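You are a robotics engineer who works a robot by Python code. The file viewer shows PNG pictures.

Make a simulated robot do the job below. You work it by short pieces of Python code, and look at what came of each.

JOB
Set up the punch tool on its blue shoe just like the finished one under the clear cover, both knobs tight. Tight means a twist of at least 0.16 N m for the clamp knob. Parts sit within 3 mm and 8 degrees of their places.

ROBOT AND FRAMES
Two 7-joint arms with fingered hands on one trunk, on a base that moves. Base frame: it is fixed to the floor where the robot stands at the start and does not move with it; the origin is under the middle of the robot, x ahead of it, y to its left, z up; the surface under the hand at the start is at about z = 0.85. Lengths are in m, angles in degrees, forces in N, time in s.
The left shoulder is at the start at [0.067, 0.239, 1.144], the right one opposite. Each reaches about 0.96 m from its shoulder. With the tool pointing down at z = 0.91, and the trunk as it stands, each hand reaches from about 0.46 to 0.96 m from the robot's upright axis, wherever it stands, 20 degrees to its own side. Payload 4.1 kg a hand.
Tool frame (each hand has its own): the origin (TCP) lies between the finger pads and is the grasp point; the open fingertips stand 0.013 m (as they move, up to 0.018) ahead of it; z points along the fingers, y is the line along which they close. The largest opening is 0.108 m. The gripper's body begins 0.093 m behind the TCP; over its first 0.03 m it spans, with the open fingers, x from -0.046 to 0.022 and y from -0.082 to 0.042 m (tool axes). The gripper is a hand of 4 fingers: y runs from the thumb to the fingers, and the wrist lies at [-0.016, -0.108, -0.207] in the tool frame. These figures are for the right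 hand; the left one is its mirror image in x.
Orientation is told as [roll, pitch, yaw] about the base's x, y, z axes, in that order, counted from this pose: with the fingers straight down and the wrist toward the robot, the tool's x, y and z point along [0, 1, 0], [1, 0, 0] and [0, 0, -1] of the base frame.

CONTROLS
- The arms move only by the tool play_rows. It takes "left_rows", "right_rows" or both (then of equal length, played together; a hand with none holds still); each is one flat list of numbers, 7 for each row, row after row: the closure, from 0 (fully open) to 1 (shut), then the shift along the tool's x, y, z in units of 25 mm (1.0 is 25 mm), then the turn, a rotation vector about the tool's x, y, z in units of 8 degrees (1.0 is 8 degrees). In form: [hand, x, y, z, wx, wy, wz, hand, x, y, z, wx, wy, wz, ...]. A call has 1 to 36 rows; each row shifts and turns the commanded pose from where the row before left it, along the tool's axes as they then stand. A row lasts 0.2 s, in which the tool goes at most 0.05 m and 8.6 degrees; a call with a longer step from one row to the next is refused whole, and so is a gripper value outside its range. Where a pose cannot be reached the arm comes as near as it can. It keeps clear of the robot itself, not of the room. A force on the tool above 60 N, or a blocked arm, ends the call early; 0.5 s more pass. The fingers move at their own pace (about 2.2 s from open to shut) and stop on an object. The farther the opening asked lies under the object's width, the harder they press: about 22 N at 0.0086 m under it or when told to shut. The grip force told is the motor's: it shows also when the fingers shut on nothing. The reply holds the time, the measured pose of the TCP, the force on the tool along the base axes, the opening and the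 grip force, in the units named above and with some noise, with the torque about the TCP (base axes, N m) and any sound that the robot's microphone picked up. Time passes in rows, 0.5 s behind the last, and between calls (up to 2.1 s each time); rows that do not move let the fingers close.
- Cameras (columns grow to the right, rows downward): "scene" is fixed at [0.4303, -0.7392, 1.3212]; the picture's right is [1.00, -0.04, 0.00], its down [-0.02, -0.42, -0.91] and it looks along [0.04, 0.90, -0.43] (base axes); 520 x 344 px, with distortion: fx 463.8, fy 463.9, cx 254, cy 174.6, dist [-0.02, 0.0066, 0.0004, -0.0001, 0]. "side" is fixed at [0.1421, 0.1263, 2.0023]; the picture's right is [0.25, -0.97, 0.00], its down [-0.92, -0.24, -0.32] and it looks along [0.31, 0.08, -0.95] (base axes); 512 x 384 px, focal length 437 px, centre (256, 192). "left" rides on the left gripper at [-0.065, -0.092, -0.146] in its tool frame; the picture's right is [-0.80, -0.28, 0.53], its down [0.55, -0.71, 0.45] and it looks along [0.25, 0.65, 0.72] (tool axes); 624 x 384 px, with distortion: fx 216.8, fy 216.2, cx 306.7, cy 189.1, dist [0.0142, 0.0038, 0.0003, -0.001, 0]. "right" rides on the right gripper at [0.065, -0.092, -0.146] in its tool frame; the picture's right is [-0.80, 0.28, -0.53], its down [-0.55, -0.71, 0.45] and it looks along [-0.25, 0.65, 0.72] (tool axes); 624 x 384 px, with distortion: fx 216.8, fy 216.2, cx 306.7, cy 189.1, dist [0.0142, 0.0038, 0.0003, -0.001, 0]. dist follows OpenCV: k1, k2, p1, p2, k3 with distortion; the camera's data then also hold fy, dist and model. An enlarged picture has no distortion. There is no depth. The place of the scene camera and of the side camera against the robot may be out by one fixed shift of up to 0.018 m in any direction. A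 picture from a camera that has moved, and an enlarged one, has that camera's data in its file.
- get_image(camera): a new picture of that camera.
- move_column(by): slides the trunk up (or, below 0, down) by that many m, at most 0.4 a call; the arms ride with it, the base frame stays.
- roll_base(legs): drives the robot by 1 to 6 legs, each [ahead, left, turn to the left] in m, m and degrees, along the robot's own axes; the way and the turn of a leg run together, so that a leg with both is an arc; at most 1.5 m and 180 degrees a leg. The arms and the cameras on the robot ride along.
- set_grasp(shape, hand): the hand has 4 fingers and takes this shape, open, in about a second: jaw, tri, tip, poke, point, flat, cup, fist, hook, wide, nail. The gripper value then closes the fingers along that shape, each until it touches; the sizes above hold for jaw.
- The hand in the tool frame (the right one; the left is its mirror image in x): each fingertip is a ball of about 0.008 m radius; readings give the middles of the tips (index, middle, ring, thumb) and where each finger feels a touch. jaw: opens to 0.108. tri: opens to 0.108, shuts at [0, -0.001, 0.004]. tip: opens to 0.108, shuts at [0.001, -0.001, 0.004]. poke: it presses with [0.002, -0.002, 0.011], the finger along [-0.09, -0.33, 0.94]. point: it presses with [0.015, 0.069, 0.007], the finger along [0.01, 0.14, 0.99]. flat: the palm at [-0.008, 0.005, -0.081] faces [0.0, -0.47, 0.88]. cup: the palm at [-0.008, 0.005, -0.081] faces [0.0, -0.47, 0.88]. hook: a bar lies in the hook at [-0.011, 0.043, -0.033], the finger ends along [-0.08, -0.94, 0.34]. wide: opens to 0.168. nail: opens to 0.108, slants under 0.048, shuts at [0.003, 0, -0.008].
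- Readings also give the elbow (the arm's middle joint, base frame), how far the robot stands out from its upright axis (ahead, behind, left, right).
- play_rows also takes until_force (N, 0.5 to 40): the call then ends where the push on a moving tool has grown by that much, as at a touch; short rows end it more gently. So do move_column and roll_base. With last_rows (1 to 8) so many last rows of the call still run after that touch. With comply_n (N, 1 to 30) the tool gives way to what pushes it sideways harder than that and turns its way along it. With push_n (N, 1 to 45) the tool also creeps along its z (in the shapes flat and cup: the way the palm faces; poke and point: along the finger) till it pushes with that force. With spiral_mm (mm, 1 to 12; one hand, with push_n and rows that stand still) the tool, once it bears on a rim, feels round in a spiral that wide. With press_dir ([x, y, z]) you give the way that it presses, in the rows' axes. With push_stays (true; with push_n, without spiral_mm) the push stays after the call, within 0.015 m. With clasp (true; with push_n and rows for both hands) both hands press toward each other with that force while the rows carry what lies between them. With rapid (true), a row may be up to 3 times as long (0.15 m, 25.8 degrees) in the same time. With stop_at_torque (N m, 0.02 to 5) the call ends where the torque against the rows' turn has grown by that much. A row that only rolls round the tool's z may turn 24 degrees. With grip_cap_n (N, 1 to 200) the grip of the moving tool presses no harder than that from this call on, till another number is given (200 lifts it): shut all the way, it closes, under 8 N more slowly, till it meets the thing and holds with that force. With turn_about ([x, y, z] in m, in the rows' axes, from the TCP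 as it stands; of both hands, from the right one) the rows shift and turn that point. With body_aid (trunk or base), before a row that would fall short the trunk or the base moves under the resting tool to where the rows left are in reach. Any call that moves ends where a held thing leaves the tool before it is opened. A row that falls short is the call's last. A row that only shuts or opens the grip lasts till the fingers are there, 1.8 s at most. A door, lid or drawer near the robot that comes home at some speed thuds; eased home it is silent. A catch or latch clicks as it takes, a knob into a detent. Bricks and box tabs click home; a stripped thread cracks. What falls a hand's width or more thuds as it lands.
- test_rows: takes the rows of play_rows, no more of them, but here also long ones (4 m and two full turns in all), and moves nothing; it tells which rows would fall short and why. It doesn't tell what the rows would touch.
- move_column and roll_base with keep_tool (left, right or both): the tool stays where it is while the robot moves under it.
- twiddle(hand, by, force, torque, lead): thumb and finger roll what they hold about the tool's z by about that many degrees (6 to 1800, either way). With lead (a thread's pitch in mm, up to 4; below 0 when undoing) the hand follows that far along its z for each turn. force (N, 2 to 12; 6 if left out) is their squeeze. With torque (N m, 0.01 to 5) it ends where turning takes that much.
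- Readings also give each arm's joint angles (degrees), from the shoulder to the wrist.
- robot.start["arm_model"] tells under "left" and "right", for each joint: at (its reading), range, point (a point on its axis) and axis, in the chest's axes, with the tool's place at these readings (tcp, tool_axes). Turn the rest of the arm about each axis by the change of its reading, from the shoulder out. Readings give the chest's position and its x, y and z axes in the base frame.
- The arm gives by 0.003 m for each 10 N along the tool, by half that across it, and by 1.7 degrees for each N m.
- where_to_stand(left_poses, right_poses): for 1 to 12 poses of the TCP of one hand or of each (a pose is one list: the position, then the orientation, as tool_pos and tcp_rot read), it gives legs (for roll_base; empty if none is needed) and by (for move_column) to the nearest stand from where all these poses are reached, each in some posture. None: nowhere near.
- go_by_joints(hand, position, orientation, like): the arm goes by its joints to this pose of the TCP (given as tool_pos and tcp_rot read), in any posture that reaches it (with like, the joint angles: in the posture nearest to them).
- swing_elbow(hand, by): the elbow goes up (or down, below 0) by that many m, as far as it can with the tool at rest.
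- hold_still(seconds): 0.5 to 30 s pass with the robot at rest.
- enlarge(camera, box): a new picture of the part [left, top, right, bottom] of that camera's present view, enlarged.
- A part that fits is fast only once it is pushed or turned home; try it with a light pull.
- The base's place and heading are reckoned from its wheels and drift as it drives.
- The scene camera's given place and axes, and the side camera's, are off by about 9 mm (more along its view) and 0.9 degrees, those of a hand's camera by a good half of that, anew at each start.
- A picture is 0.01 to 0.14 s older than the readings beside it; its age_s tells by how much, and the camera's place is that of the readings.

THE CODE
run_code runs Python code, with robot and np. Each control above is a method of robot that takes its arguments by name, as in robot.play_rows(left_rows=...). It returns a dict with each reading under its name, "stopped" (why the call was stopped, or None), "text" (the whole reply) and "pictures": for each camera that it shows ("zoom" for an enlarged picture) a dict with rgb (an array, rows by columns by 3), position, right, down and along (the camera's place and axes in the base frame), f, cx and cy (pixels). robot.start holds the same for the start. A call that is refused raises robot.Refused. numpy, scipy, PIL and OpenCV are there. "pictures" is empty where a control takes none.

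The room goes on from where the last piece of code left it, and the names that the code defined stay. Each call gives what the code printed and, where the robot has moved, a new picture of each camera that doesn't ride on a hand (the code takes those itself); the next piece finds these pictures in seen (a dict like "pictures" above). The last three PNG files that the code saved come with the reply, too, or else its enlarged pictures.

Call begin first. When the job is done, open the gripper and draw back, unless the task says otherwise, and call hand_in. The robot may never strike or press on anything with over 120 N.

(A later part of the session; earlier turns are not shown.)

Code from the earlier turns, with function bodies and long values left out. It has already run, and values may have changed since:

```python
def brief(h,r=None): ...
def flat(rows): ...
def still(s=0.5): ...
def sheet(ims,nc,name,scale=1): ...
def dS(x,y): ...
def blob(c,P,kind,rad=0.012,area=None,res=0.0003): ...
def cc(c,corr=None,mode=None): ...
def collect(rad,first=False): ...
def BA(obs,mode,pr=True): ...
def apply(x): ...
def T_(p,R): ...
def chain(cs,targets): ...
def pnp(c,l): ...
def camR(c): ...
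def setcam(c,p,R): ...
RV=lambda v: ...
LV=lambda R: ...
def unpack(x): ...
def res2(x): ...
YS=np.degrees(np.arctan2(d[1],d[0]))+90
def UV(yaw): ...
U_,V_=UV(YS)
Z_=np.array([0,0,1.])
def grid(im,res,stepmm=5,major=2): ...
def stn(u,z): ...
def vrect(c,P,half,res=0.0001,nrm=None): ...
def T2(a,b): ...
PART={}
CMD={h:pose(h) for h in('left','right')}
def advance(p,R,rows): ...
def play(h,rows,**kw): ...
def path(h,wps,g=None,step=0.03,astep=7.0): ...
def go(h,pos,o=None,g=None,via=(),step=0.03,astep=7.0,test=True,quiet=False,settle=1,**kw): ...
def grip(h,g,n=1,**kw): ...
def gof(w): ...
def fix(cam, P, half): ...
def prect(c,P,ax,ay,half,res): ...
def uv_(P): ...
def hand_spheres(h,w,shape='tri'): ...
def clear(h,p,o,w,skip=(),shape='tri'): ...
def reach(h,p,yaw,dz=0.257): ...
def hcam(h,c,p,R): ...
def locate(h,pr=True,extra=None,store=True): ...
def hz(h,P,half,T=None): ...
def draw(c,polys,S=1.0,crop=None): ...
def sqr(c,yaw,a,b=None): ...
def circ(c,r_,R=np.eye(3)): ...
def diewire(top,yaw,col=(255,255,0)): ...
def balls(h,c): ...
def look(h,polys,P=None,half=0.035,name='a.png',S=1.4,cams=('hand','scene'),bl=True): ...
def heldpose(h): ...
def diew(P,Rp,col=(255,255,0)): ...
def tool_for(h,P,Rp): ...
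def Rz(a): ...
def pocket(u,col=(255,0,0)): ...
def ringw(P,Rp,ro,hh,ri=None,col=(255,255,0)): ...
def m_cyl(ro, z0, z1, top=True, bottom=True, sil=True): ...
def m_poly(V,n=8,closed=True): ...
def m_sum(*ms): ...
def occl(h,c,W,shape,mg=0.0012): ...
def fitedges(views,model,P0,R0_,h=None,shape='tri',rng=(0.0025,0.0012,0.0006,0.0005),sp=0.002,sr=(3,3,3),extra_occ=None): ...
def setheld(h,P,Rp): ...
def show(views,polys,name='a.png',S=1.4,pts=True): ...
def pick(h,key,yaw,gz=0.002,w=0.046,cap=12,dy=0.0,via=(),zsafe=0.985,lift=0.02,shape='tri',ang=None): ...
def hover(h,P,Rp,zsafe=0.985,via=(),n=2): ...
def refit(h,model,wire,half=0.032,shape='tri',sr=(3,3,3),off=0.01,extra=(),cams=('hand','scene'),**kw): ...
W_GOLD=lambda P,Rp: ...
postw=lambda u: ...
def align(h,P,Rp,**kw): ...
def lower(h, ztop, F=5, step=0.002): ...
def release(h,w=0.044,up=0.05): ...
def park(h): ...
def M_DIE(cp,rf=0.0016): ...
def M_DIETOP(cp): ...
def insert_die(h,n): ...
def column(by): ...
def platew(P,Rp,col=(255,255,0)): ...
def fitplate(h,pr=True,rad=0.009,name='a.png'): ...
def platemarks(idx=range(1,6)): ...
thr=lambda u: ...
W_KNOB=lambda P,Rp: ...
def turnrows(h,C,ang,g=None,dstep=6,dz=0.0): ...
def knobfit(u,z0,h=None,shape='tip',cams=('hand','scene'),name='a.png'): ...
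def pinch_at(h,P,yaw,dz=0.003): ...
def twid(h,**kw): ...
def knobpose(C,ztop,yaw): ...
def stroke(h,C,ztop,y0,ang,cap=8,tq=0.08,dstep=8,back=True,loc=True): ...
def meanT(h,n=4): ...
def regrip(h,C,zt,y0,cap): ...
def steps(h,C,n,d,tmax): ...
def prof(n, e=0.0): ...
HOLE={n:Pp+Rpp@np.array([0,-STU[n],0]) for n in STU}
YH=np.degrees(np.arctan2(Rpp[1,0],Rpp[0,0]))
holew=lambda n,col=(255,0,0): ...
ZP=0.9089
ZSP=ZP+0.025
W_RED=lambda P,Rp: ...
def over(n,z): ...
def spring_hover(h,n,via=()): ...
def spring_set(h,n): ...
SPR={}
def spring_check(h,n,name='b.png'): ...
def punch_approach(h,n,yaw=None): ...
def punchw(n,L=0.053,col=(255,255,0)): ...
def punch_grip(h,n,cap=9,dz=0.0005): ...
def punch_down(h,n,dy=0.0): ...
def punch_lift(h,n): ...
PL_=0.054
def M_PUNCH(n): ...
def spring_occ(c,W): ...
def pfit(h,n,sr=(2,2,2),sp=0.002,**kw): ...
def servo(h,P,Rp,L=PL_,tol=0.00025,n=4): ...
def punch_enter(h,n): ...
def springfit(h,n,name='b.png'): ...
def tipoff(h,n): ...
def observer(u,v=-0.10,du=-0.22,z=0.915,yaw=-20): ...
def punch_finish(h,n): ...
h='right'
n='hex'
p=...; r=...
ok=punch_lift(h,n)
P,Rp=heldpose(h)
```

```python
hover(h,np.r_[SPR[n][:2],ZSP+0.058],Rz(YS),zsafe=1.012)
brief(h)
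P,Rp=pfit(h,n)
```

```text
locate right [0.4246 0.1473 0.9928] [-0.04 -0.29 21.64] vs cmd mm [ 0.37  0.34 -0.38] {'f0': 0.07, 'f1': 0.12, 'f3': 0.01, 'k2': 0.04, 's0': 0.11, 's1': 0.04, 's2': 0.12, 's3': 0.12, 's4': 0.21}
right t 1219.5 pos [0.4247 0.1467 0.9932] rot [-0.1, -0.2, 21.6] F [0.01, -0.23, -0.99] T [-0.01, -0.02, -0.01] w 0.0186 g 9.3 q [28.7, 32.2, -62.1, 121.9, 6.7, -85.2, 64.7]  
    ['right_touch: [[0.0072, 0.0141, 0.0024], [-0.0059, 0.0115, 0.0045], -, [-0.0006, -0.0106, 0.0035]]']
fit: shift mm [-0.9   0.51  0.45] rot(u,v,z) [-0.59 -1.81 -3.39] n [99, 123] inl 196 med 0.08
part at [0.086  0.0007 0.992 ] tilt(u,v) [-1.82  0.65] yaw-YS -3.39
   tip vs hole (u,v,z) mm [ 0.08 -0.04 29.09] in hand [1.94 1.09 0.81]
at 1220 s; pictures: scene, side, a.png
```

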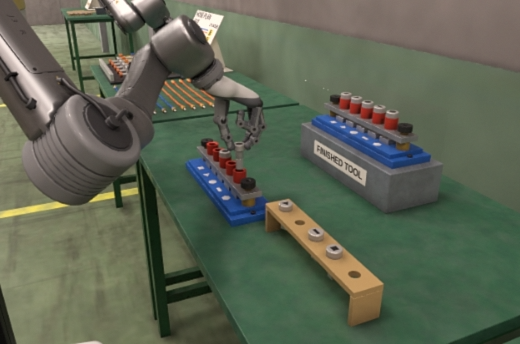

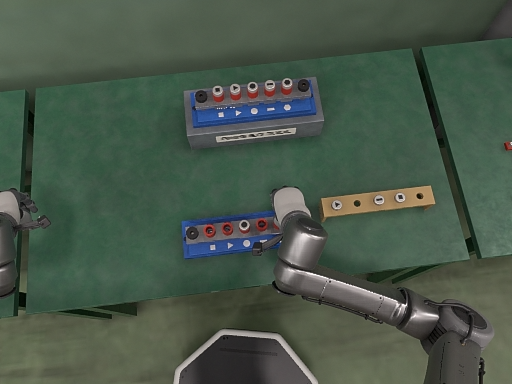

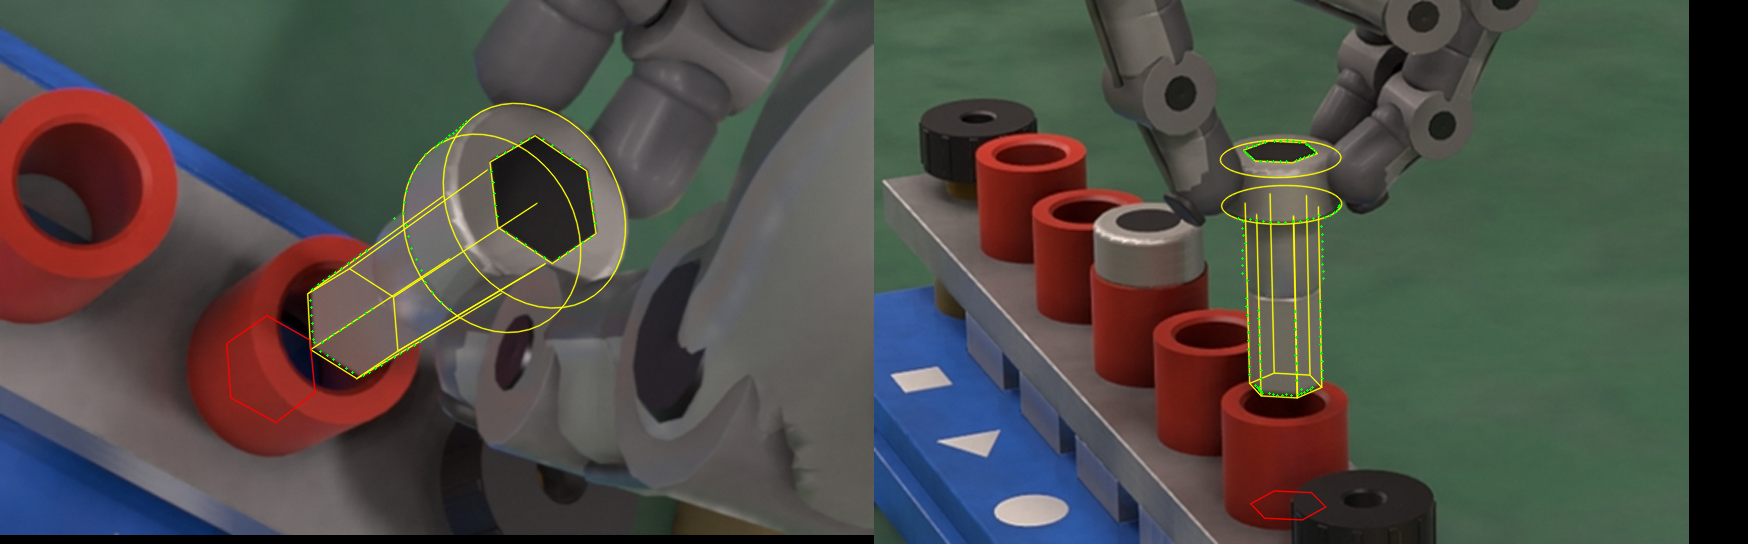

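```python
align(h,np.r_[(SPR[n][:2]+HOLE[n][:2])/2,ZSP+PL_+0.003],Rz(YH));locate(h,pr=False)
ok=punch_enter(h,n);print(ok)
```

```text
servo: left (u,v,z) mm [ 0.75  0.68 -0.09] deg [0.19 0.09 0.04] after 4
fit: shift mm [-0.04 -0.16  0.29] rot(u,v,z) [-0.63 -0.19 -0.22] n [95, 124] inl 191 med 0.08
part at [ 0.0863 -0.0009  0.9903] tilt(u,v) [-0.4   0.62] yaw-YS -0.21
   tip vs hole (u,v,z) mm [-0.88 -1.65 27.38] in hand [1.99 0.94 0.52]
servo: left (u,v,z) mm [0.5  0.56 0.33] deg [-0.01  0.04 -0.02] after 4
right t 1235.1 pos [0.4253 0.1469 0.9761] rot [1.9, -1.7, 25.3] F [-0.4, 0.1, -1.2] T [-0.02, -0.01, 0.01] w 0.0197 g 9.2 q [26.6, 34.0, -62.1, 120.6, 6.2, -77.3, 62.4]  
    ["right joints allow a turn about the tool's z of: [70.0, -310.0]", 'right_touch: [[0.0072, 0.0143, 0.0037], [-0.0061, 0.0105, 0.0044], -, [0.0006, -0.0114, 0.0034]]']
part top z 0.9759 asked 0.9759000000000001
servo: left (u,v,z) mm [-0.37 -0.13  0.16] deg [ 0.05  0.04 -0.01] after 4
right t 1243.6 pos [0.4243 0.145  0.9654] rot [1.9, -1.7, 25.3] F [0.3, 0.4, -1.4] T [0.0, 0.03, -0.01] w 0.0193 g 9.0 q [25.9, 33.8, -62.3, 119.1, 5.4, -75.7, 62.3]  
    ["right joints allow a turn about the tool's z of: [70.0, -310.0]", 'right_touch: [[0.0068, 0.0127, 0.0028], [-0.0061, 0.011, 0.0039], -, [-0.0004, -0.0104, 0.0037]]']
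part top z 0.9649 asked 0.9649000000000001
fit: shift mm [-0.09  0.21 -0.25] rot(u,v,z) [ 0.47 -0.53 -0.07] n [56, 65] inl 106 med 0.02
part at [0.0874 0.001  0.9648] tilt(u,v) [-0.59 -0.51] yaw-YS -0.01
   tip vs hole (u,v,z) mm [0.34 1.33 1.87] in hand [2.06 1.14 0.78]
True
at 1244 s; pictures: scene, side, a.png
```

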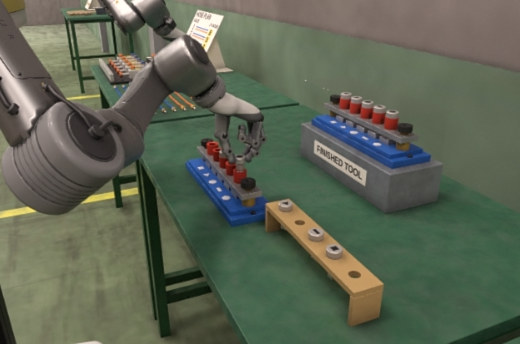

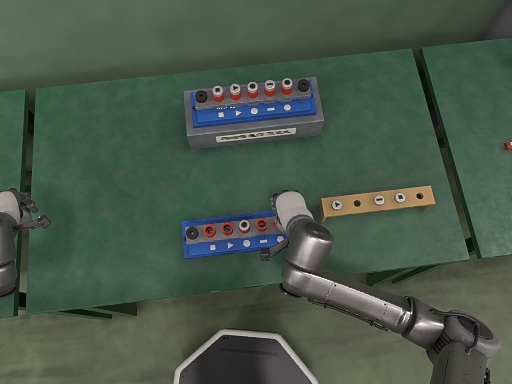

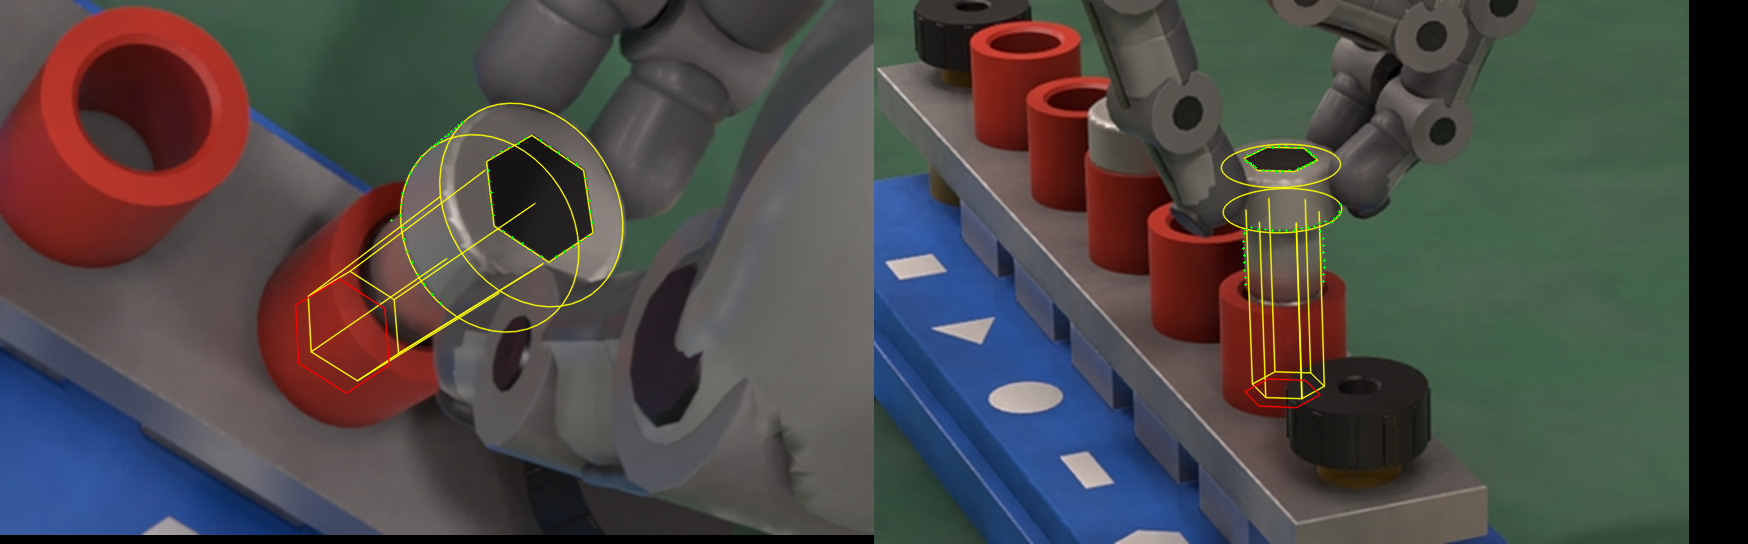

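```python
p,R=CMD[h];go(h,p-V_*0.0011+U_*0.0001,test=False,quiet=True);locate(h,pr=False)
P,Rp=pfit(h,n,sr=(0.7,0.7,1),sp=0.001)
d=tipoff(h,n)
if np.linalg.norm(d[:2])>0.0006:
    p,R=CMD[h];go(h,p-(U_*d[0]+V_*d[1])*0.7,test=False,quiet=True)
r=lower(h,ZP+PL_-0.008,F=3,step=0.0008);locate(h,pr=False)
P,Rp=pfit(h,n,sr=(0.7,0.7,1),sp=0.001)
```

```text
fit: shift mm [-0.02 -0.02  0.02] rot(u,v,z) [-0.1  -0.12 -0.16] n [56, 65] inl 102 med 0.03
part at [ 0.0876 -0.0004  0.9647] tilt(u,v) [-0.72 -0.4 ] yaw-YS -0.14
   tip vs hole (u,v,z) mm [ 0.72 -0.14  1.77] in hand [2.08 1.13 0.76]
right t 1249.7 pos [0.4238 0.1463 0.9545] rot [1.9, -1.7, 25.3] F [-0.2, 0.0, -1.1] T [-0.01, 0.03, -0.01] w 0.0193 g 8.8 q [25.1, 33.4, -62.7, 117.8, 4.3, -74.4, 62.4]  
    ["right joints allow a turn about the tool's z of: [70.0, -310.0]", 'right_touch: [[0.0073, 0.0133, 0.004], [-0.0057, 0.011, 0.0037], -, [0.0002, -0.0111, 0.0044]]']
part top z 0.9549 asked 0.9549000000000001
fit: shift mm [-0.04  0.03 -0.13] rot(u,v,z) [ 1.59 -1.04  0.  ] n [55, 61] inl 91 med 0.07
part at [ 0.0864 -0.0005  0.9542] tilt(u,v) [-1.79 -2.  ] yaw-YS -0.13
   tip vs hole (u,v,z) mm [ 0.54  1.28 -8.7 ] in hand [2.11 1.15 0.88]
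at 1250 s; pictures: scene, side, a.png
```

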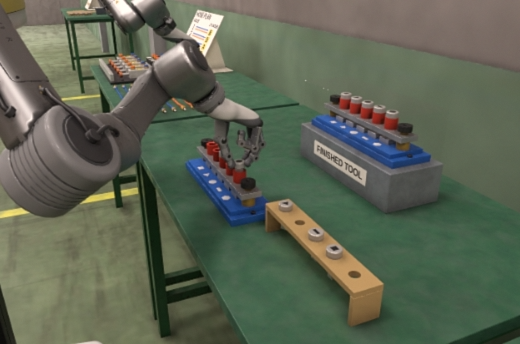

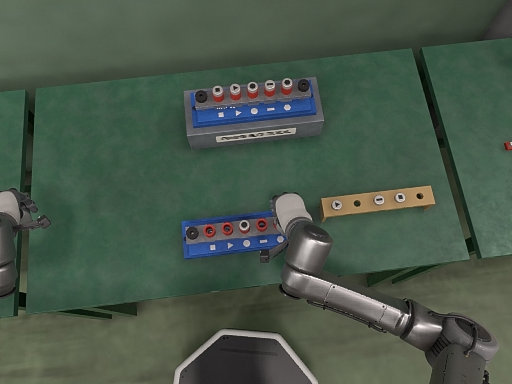

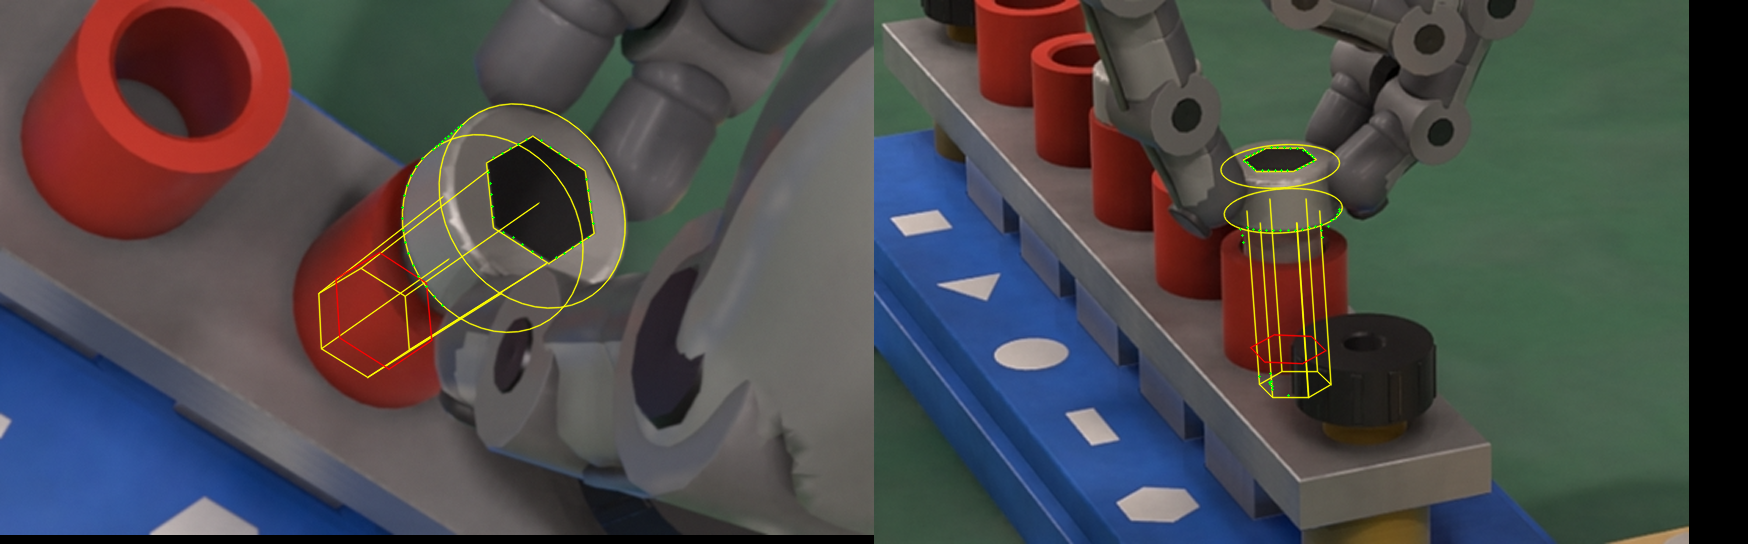

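```python
p,R=CMD[h];go(h,p+U_*0.0011+V_*0.0003,test=False,quiet=True,until_force=4);locate(h,pr=False)
setheld(h,heldpose(h)[0],Rz(YH))
ok=punch_finish(h,n);print(ok)
```

```text
right t 1254.1 pos [0.4231 0.1466 0.9467] rot [1.9, -1.7, 25.3] F [0.7, -1.1, 0.1] T [0.0, 0.04, -0.02] w 0.0195 g 8.8 q [25.0, 33.6, -63.5, 116.5, 3.8, -72.9, 63.0]  
    ["right joints allow a turn about the tool's z of: [80.0, -70.0]", 'right_touch: [[0.0074, 0.0137, 0.0036], [-0.0067, 0.0112, 0.0049], -, [0.0005, -0.0101, 0.0048]]']
part top z 0.9454 asked 0.9454000000000001
right t 1256.4 pos [0.4253 0.1462 0.9463] rot [1.9, -1.7, 25.3] F [0.3, -0.3, 0.42] T [0.0, 0.01, 0.03] w 0.0411 g 0.0 q [25.0, 33.5, -63.6, 116.5, 3.7, -72.8, 63.0]  
    ["right joints allow a turn about the tool's z of: [80.0, -70.0]"]
fit: shift mm [0.23 0.18 0.08] rot(u,v,z) [ 0.01 -0.03 -0.02] n [30, 30] inl 60 med 0.01
True
at 1259 s; pictures: scene, side, b.png
```

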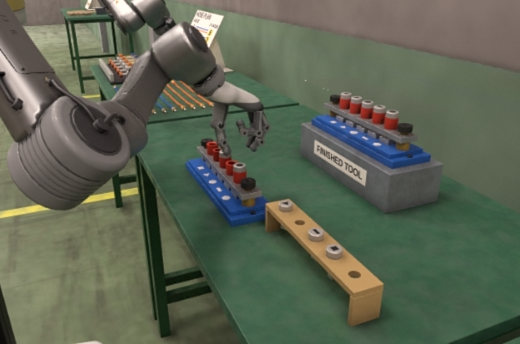

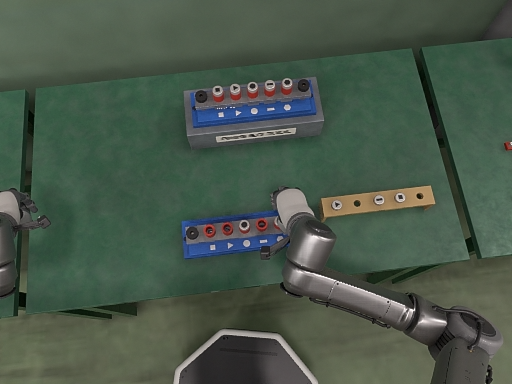

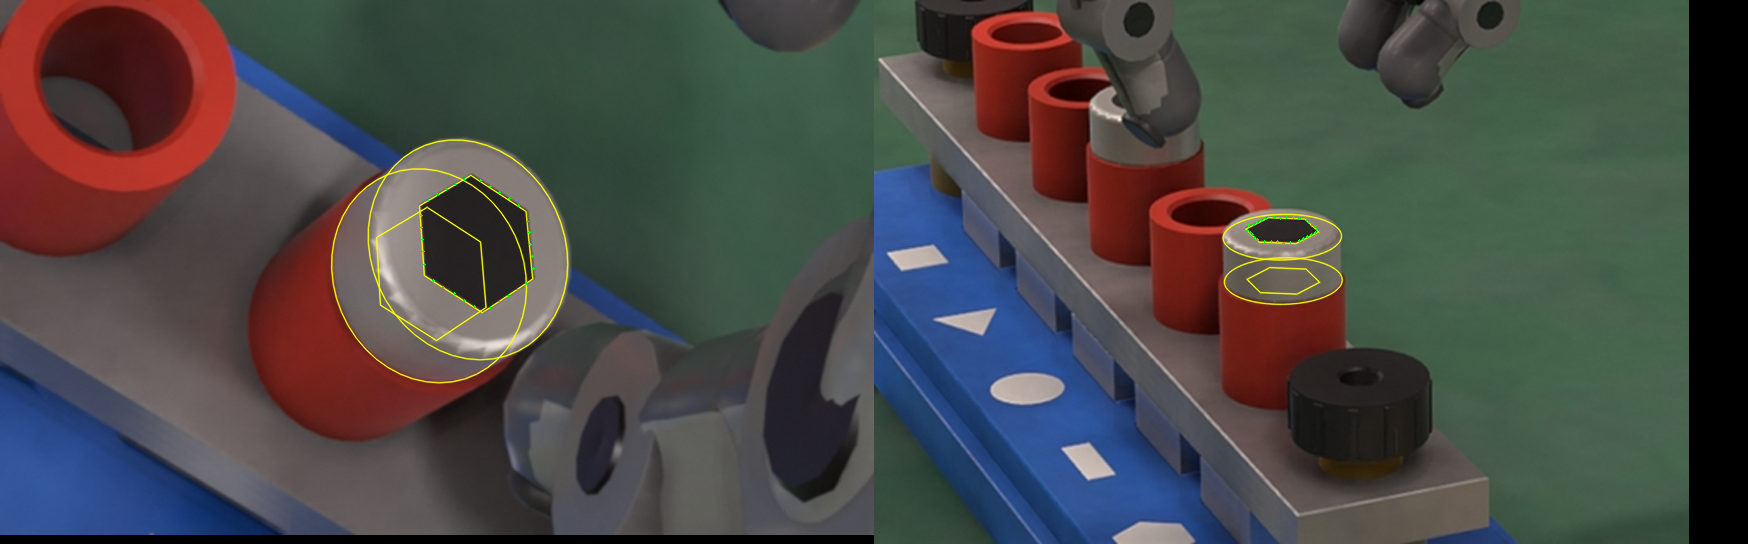

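```python
def to_rack(h,n):
    P=PART['p_'+n];p,R=CMD[h]
    go(h,P+Z_*0.05,YS,g=gof(0.035),via=[([p[0],p[1],1.0],YS),([P[0],P[1],1.0],YS)],step=0.025,quiet=True)
    punch_down(h,n)
    look(h,punchw(n,0.012)(P,Rz(YS)),P=P,half=0.035)
def punch_close(h,n,up=0.0006):
    P=PART['p_'+n];p,R=CMD[h];d=p-P
    go(h,p+Z_*up-U_*(d@U_)*0.7,test=False,quiet=True)
    r=grip(h,1.0,6,grip_cap_n=9)
    for i in range(4):
        r=still(0.8);F=np.array(r.get(h+'_mean force',r[h+'_contact_force']));print(F,r[h+'_gripper_width'],r.get(h+'_touch'))
        if np.linalg.norm(F)<0.8 or i==3: break
        p,R=CMD[h];go(h,p+F*np.array([0.00025,0.00025,0.0002]),test=False,quiet=True)
    locate(h)
    look(h,punchw(n,0.012)(P,Rz(YS)),P=P,half=0.035)
n='sq'
to_rack(h,n)
```

```text
locate right [ 0.5696 -0.1374  0.9705] [ 0.21  0.02 21.58] vs cmd mm [ 0.32 -0.97 -2.21] {'k0': 0.04, 'k2': 0.01, 'k3': 0.04}
locate right [ 0.5692 -0.1359  0.9385] [-0.08  0.27 21.62] vs cmd mm [-0.05  0.54  0.86] {'k0': 0.03, 'k3': 0.06}
locate right [ 0.5691 -0.1362  0.9255] [ 0.1  -0.23 21.61] vs cmd mm [-0.17  0.28 -1.2 ] {'k0': 0.03, 'k2': 0.1, 'k3': 0.05}
right t 1271.1 pos [ 0.5701 -0.1372  0.9232] rot [-0.1, -0.2, 21.4] F [0.7, -0.5, 2.6] T [0.0, -0.05, -0.04] w 0.0369 g 0.2 q [20.6, 57.7, -47.3, 99.9, 31.0, -42.8, 41.2] STOP: stopped in row 12 (right hand): the force on the tool changed by as much as was asked; the commanded pose now lies on the row's line, as far along as the tool got
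    ["right joints allow a turn about the tool's z of: [190.0, -30.0]", "stopped in row 12 (right hand): the force on the tool changed by as much as was asked; the commanded pose now lies on the row's line, as far along as the tool got", 'right_touch: [-, [-0.0128, 0.023, 0.0128], -, -]']
locate right [ 0.5695 -0.1361  0.9231] [-0.16 -0.14 21.31] vs cmd mm [ 0.31  0.35 -0.15] {'k0': 0.03, 'k2': 0.16, 'k3': 0.11}
right t 1271.6 pos [ 0.5702 -0.1369  0.9232] rot [-0.1, -0.2, 21.3] F [0.25, 0.15, 2.45] T [-0.02, -0.02, 0.02] w 0.0368 g 0.1 q [20.6, 57.6, -47.3, 99.9, 30.9, -42.9, 41.3]  
    ['right_touch: [-, [-0.0131, 0.0226, 0.0127], -, -]']
tool over head top (u,v,z) [-0.21  0.41  0.39]
at 1272 s; pictures: scene, side, a.png
```

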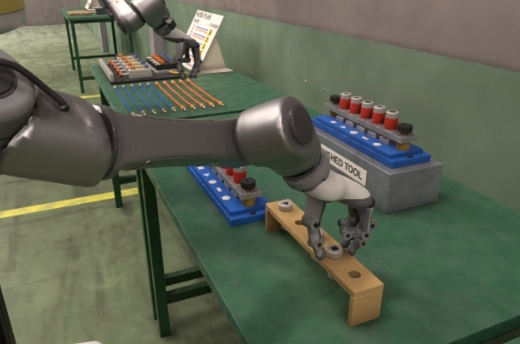

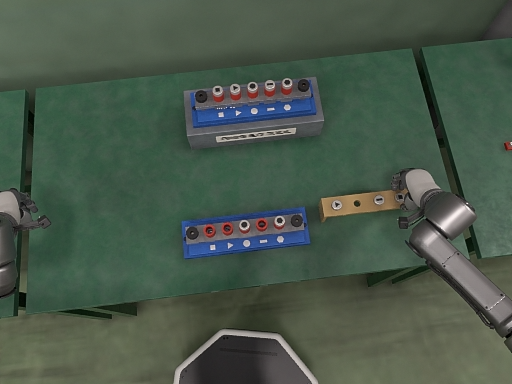

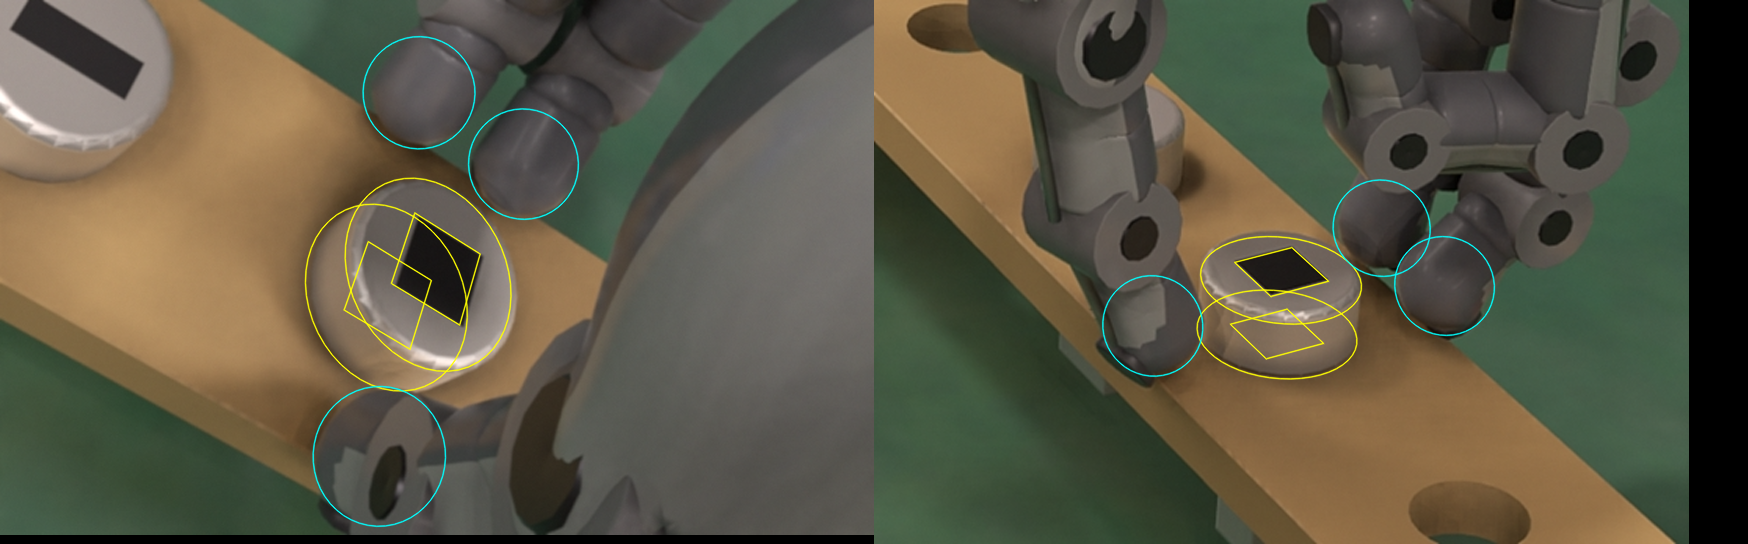

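```python
punch_close(h,n,up=0.0012)
```

```text
[-0.12 -0.29  0.04] 0.0197 [[0.0059, 0.0114, 0.0042], [-0.0055, 0.0101, 0.0034], None, [-0.0001, -0.0138, 0.0022]]
locate right [ 0.5696 -0.1367  0.9237] [-0.21 -0.06 21.28] vs cmd mm [ 0.01 -0.47 -0.51] {'k0': 0.03, 'k2': 0.14, 'k3': 0.09}
at 1276 s; pictures: scene, side, a.png
```

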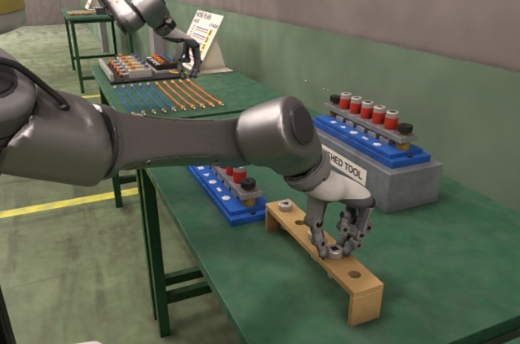

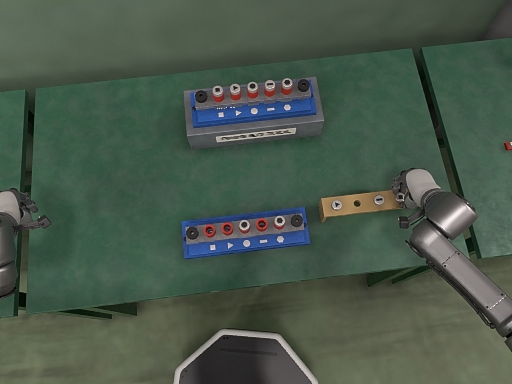

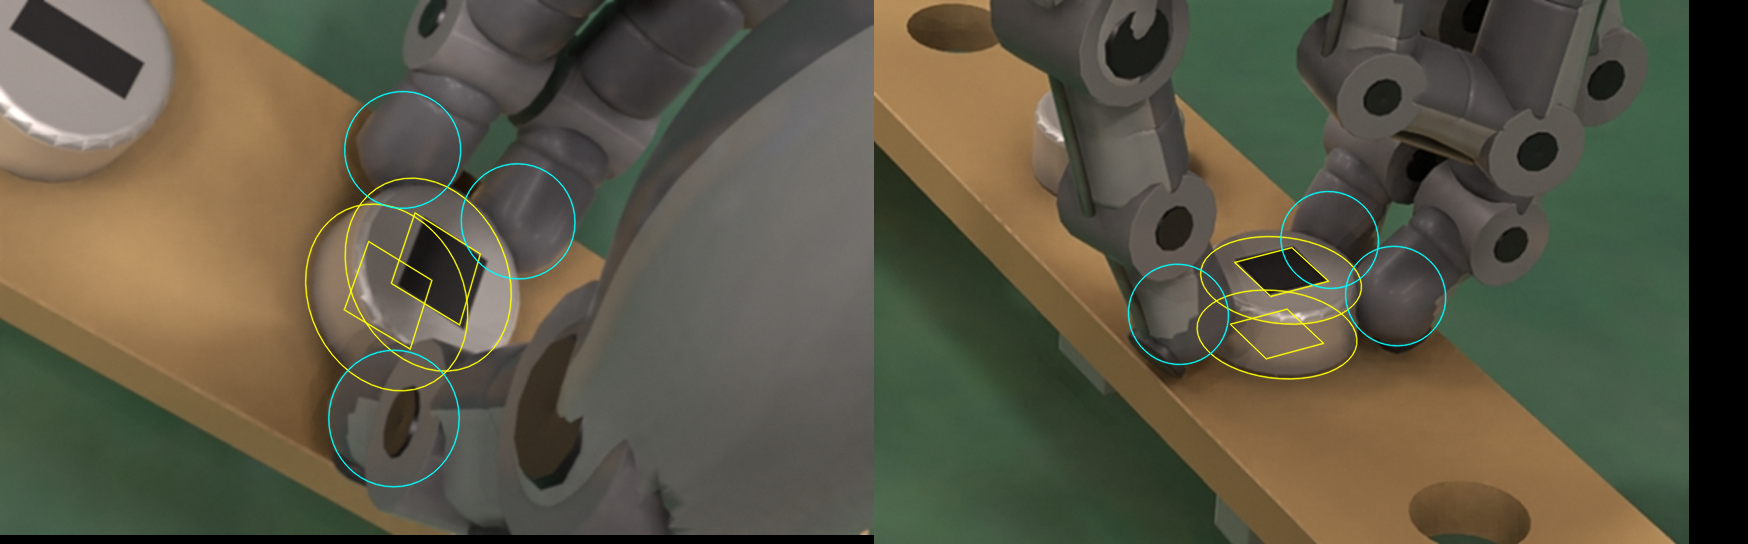

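```python
ok=punch_lift(h,n);print(ok)
locate(h)
P,Rp=heldpose(h)
look(h,punchw(n,PL_)(P,Rp),P=P-Z_*0.025,half=0.045)
ph,Rh=tool_for(h,np.r_[SPR[n][:2],ZSP+0.058],Rz(YS))
rows,_,_=path(h,[([CMD[h][0][0],CMD[h][0][1],1.012],None),([ph[0],ph[1],1.012],Rh),(ph,Rh),(ph-Z_*0.046,Rh)],None,0.06,15)
print(robot.test_rows(right_rows=flat(rows))['text'])
```

```text
lift 0.003 [ 0.29 -0.11 -1.19] 0.0192 [[0.0068, 0.0115, 0.0041], [-0.0061, 0.011, 0.0043], None, [-0.001, -0.0131, 0.0036]]
lift 0.008 [-0.5  -0.15 -0.94] 0.0201 [[0.0065, 0.0115, 0.0039], [-0.0061, 0.0103, 0.0039], None, [0.0001, -0.0131, 0.0027]]
lift 0.014 [-0.1   0.   -1.11] 0.0179 [[0.0068, 0.0104, 0.0037], [-0.0064, 0.0089, 0.0034], None, [0.0, -0.0132, 0.0034]]
lift 0.03 [-0.02  0.14 -1.05] 0.0179 [[0.0079, 0.0104, 0.0049], [-0.0053, 0.0098, 0.0051], None, [-0.0004, -0.0129, 0.0024]]
True
locate right [ 0.57   -0.1361  0.9771] [-0.15 -0.07 21.33] vs cmd mm [ 0.43  0.67 -1.68] {'k0': 0.06, 'k2': 0.1}
every row is in reach
right fingertips at the last pose, as now bent (base frame): [[0.372, 0.326, 0.945], [0.378, 0.307, 0.945], [0.366, 0.284, 1.02], [0.344, 0.303, 0.946]]
at 1285 s; pictures: scene, side, a.png
```

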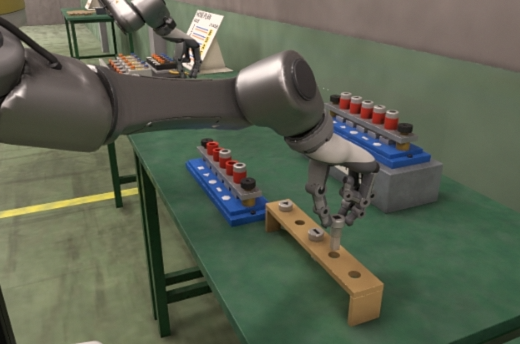

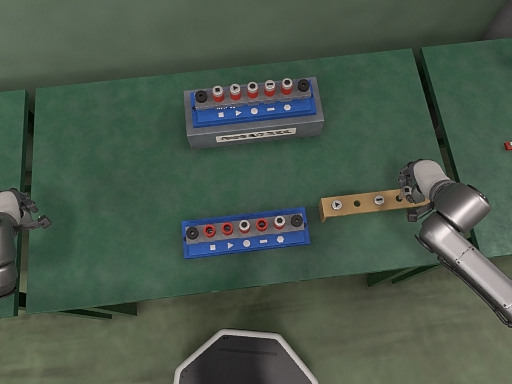

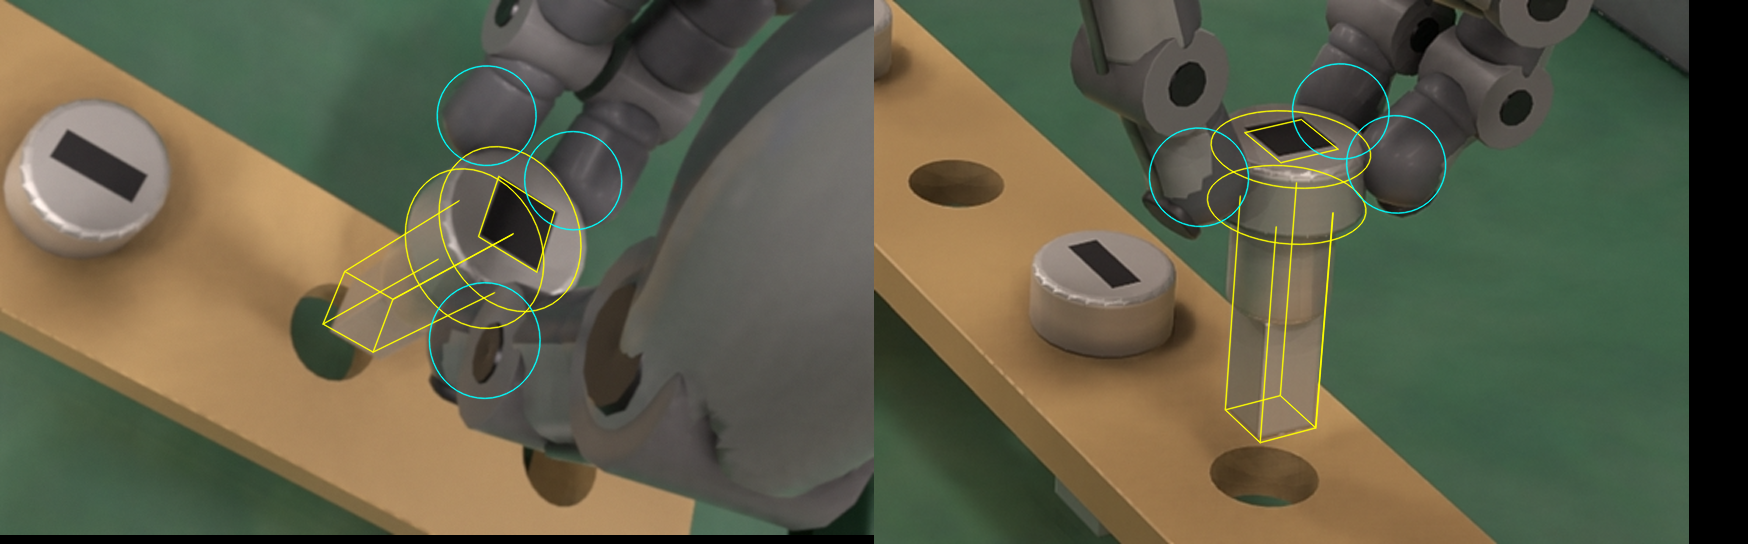

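```python
hover(h,np.r_[SPR[n][:2],ZSP+0.059],Rz(YS),zsafe=1.022)
brief(h)
P,Rp=pfit(h,n)
```

```text
locate right [0.3609 0.3119 0.9972] [-0.24 -0.07 21.34] vs cmd mm [0.38 0.94 3.21] {'s0': 0.05, 's1': 0.12, 's2': 0.02, 's3': 0.23, 's4': 0.15}
right t 1292.6 pos [0.3607 0.3123 0.9968] rot [-0.2, -0.1, 21.3] F [0.05, 0.16, -1.14] T [0.02, -0.02, -0.03] w 0.0197 g 8.7 q [37.6, 10.1, -72.7, 109.0, 2.5, -95.8, 74.6]  
    ['right_touch: [[0.0071, 0.0113, 0.0036], [-0.0062, 0.0096, 0.005], -, [-0.0002, -0.0129, 0.0033]]']
fit: shift mm [-0.3  -0.35  1.18] rot(u,v,z) [-1.26 -1.   -2.69] n [93, 112] inl 152 med 0.09
part at [-0.0892  0.      0.9973] tilt(u,v) [-1.    1.27] yaw-YS -2.64
   tip vs hole (u,v,z) mm [ 0.1  -1.13 34.36] in hand [ 0.67 -0.61 -0.1 ]
at 1293 s; pictures: scene, side, a.png
```

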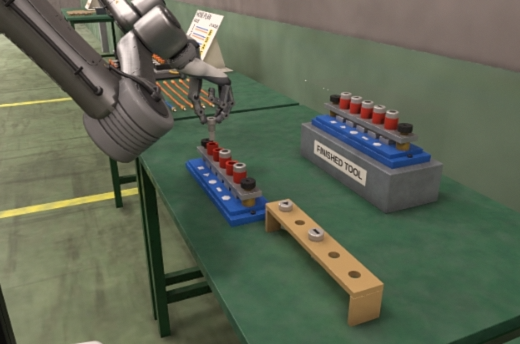

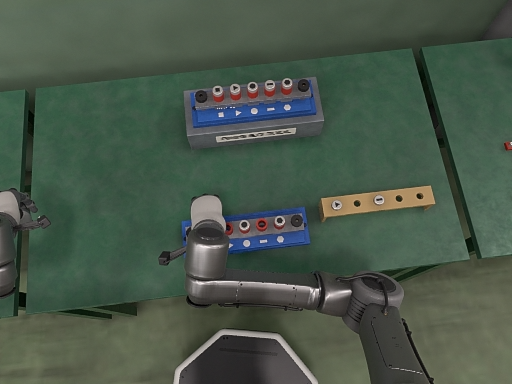

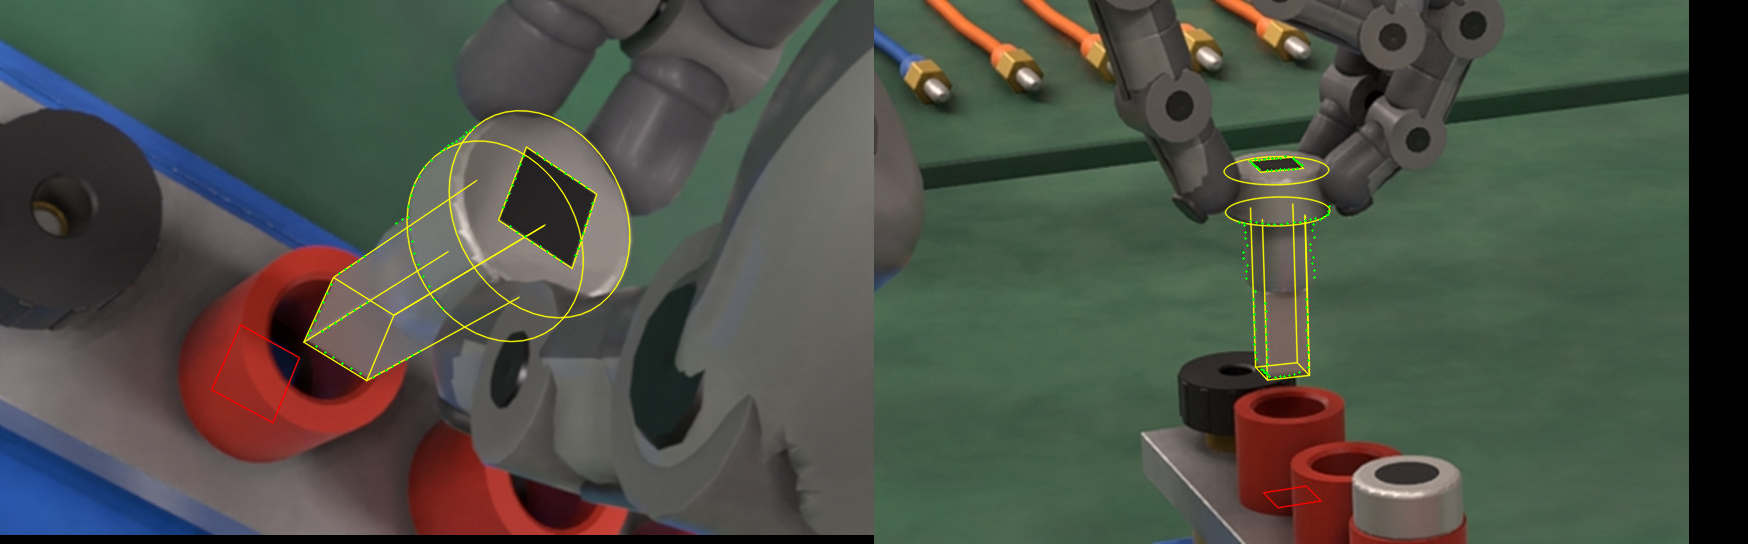

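```python
align(h,np.r_[(SPR[n][:2]+HOLE[n][:2])/2,ZSP+PL_+0.003],Rz(YH));locate(h,pr=False)
ok=punch_enter(h,n);print(ok)
```

```text
servo: left (u,v,z) mm [-0.55 -0.05  0.17] deg [0.25 0.18 0.07] after 4
fit: shift mm [ 0.15  0.   -0.66] rot(u,v,z) [-0.57 -1.41 -0.79] n [94, 113] inl 147 med 0.09
part at [-0.0879 -0.0002  0.9891] tilt(u,v) [-1.71  0.51] yaw-YS -0.82
   tip vs hole (u,v,z) mm [ 2.12 -0.63 26.14] in hand [ 0.51 -0.63  0.56]
servo: left (u,v,z) mm [-0.48 -0.03 -0.34] deg [ 0.22  0.14 -0.19] after 4
right t 1308.9 pos [0.3595 0.3115 0.9763] rot [1.8, -2.0, 24.9] F [1.1, -0.1, -0.8] T [0.0, 0.02, 0.0] w 0.0178 g 9.0 q [35.5, 12.4, -74.3, 108.3, 0.1, -87.9, 73.7]  
    ["right joints allow a turn about the tool's z of: [50.0, -90.0]", 'right_touch: [[0.0071, 0.011, 0.0044], [-0.0057, 0.0097, 0.0039], -, [-0.0006, -0.0128, 0.0026]]']
part top z 0.9759 asked 0.9759000000000001
servo: left (u,v,z) mm [-0.23  0.1  -0.1 ] deg [ 0.25  0.09 -0.18] after 2
right t 1314.7 pos [0.3609 0.3116 0.9668] rot [1.8, -2.0, 24.9] F [-0.4, -0.1, -0.6] T [0.01, 0.01, 0.02] w 0.0188 g 8.6 q [35.6, 12.7, -75.2, 107.1, -0.2, -86.5, 74.6]  
    ["right joints allow a turn about the tool's z of: [50.0, -90.0]", 'right_touch: [[0.0074, 0.0106, 0.0042], [-0.0062, 0.0098, 0.004], -, [0.0, -0.0132, 0.0032]]']
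part top z 0.9649 asked 0.9649000000000001
fit: shift mm [-0.54 -0.29  0.23] rot(u,v,z) [-0.07 -0.14  0.07] n [59, 69] inl 105 med 0.04
part at [-0.09   -0.0002  0.9655] tilt(u,v) [-0.47  0.04] yaw-YS 0.26
   tip vs hole (u,v,z) mm [-1.11 -0.2   2.52] in hand [ 1.08 -0.88  0.34]
True
at 1315 s; pictures: scene, side, a.png
```

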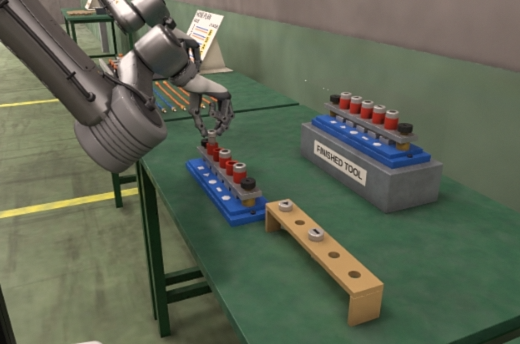

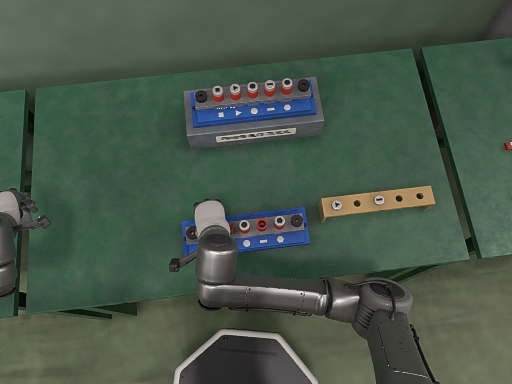

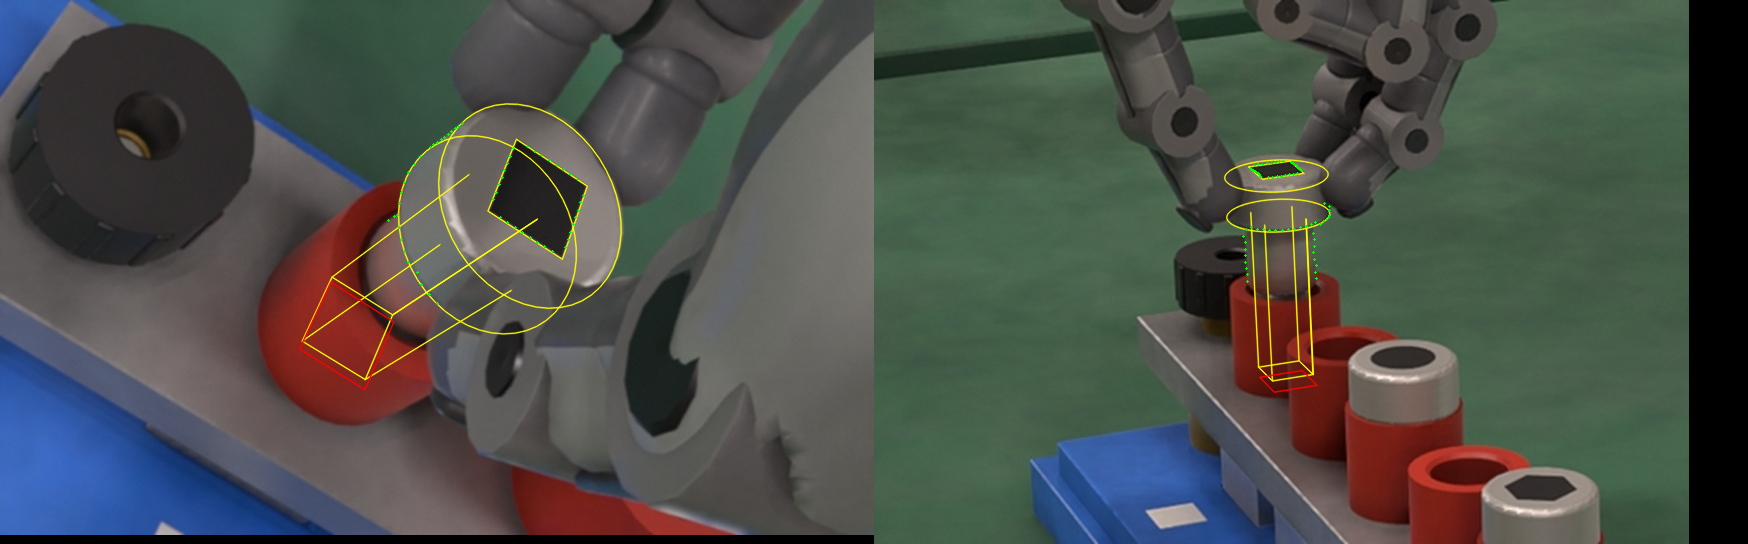

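```python
springfit(h,n)
p,R=CMD[h];go(h,p+U_*0.0011+V_*0.0002,test=False,quiet=True);locate(h,pr=False)
P,Rp=pfit(h,n,sr=(0.7,0.7,1),sp=0.001)
d=tipoff(h,n)
if np.linalg.norm(d[:2])>0.0006:
    p,R=CMD[h];go(h,p-(U_*d[0]+V_*d[1])*0.7,test=False,quiet=True)
r=lower(h,ZP+PL_-0.008,F=3,step=0.0008);locate(h,pr=False)
P,Rp=pfit(h,n,sr=(0.7,0.7,1),sp=0.001)
```

```text
fit: shift mm [-0.79  0.41  0.24] rot(u,v,z) [ 0.26 -0.05  0.  ] n [60, 57] inl 99 med 0.01
spring now off [-0.79  0.41  0.24] before [ 0.18 -0.27]
fit: shift mm [0.   0.08 0.02] rot(u,v,z) [-0.68  0.14  0.03] n [59, 68] inl 108 med 0.08
part at [-0.0889  0.0003  0.9653] tilt(u,v) [-0.32  0.73] yaw-YS 0.28
   tip vs hole (u,v,z) mm [-0.22 -0.34  2.36] in hand [ 1.07 -0.8   0.32]
right t 1320.1 pos [0.362  0.3115 0.9558] rot [1.8, -2.0, 24.9] F [-0.1, 0.0, -0.9] T [0.01, 0.0, -0.02] w 0.019 g 8.9 q [35.0, 12.8, -75.5, 105.8, -0.7, -85.0, 74.7]  
    ["right joints allow a turn about the tool's z of: [50.0, -90.0]", 'right_touch: [[0.007, 0.0111, 0.0036], [-0.0061, 0.0093, 0.0038], -, [0.0005, -0.0134, 0.0032]]']
part top z 0.9549 asked 0.9549000000000001
fit: shift mm [-0.1  -0.1  -0.08] rot(u,v,z) [ 1.01 -0.98  0.12] n [57, 67] inl 97 med 0.09
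part at [-0.0886  0.0006  0.9555] tilt(u,v) [-1.31 -0.28] yaw-YS 0.42
   tip vs hole (u,v,z) mm [ 1.03  0.93 -7.4 ] in hand [ 1.17 -0.9   0.4 ]
at 1321 s; pictures: scene, side, b.png, a.png
```

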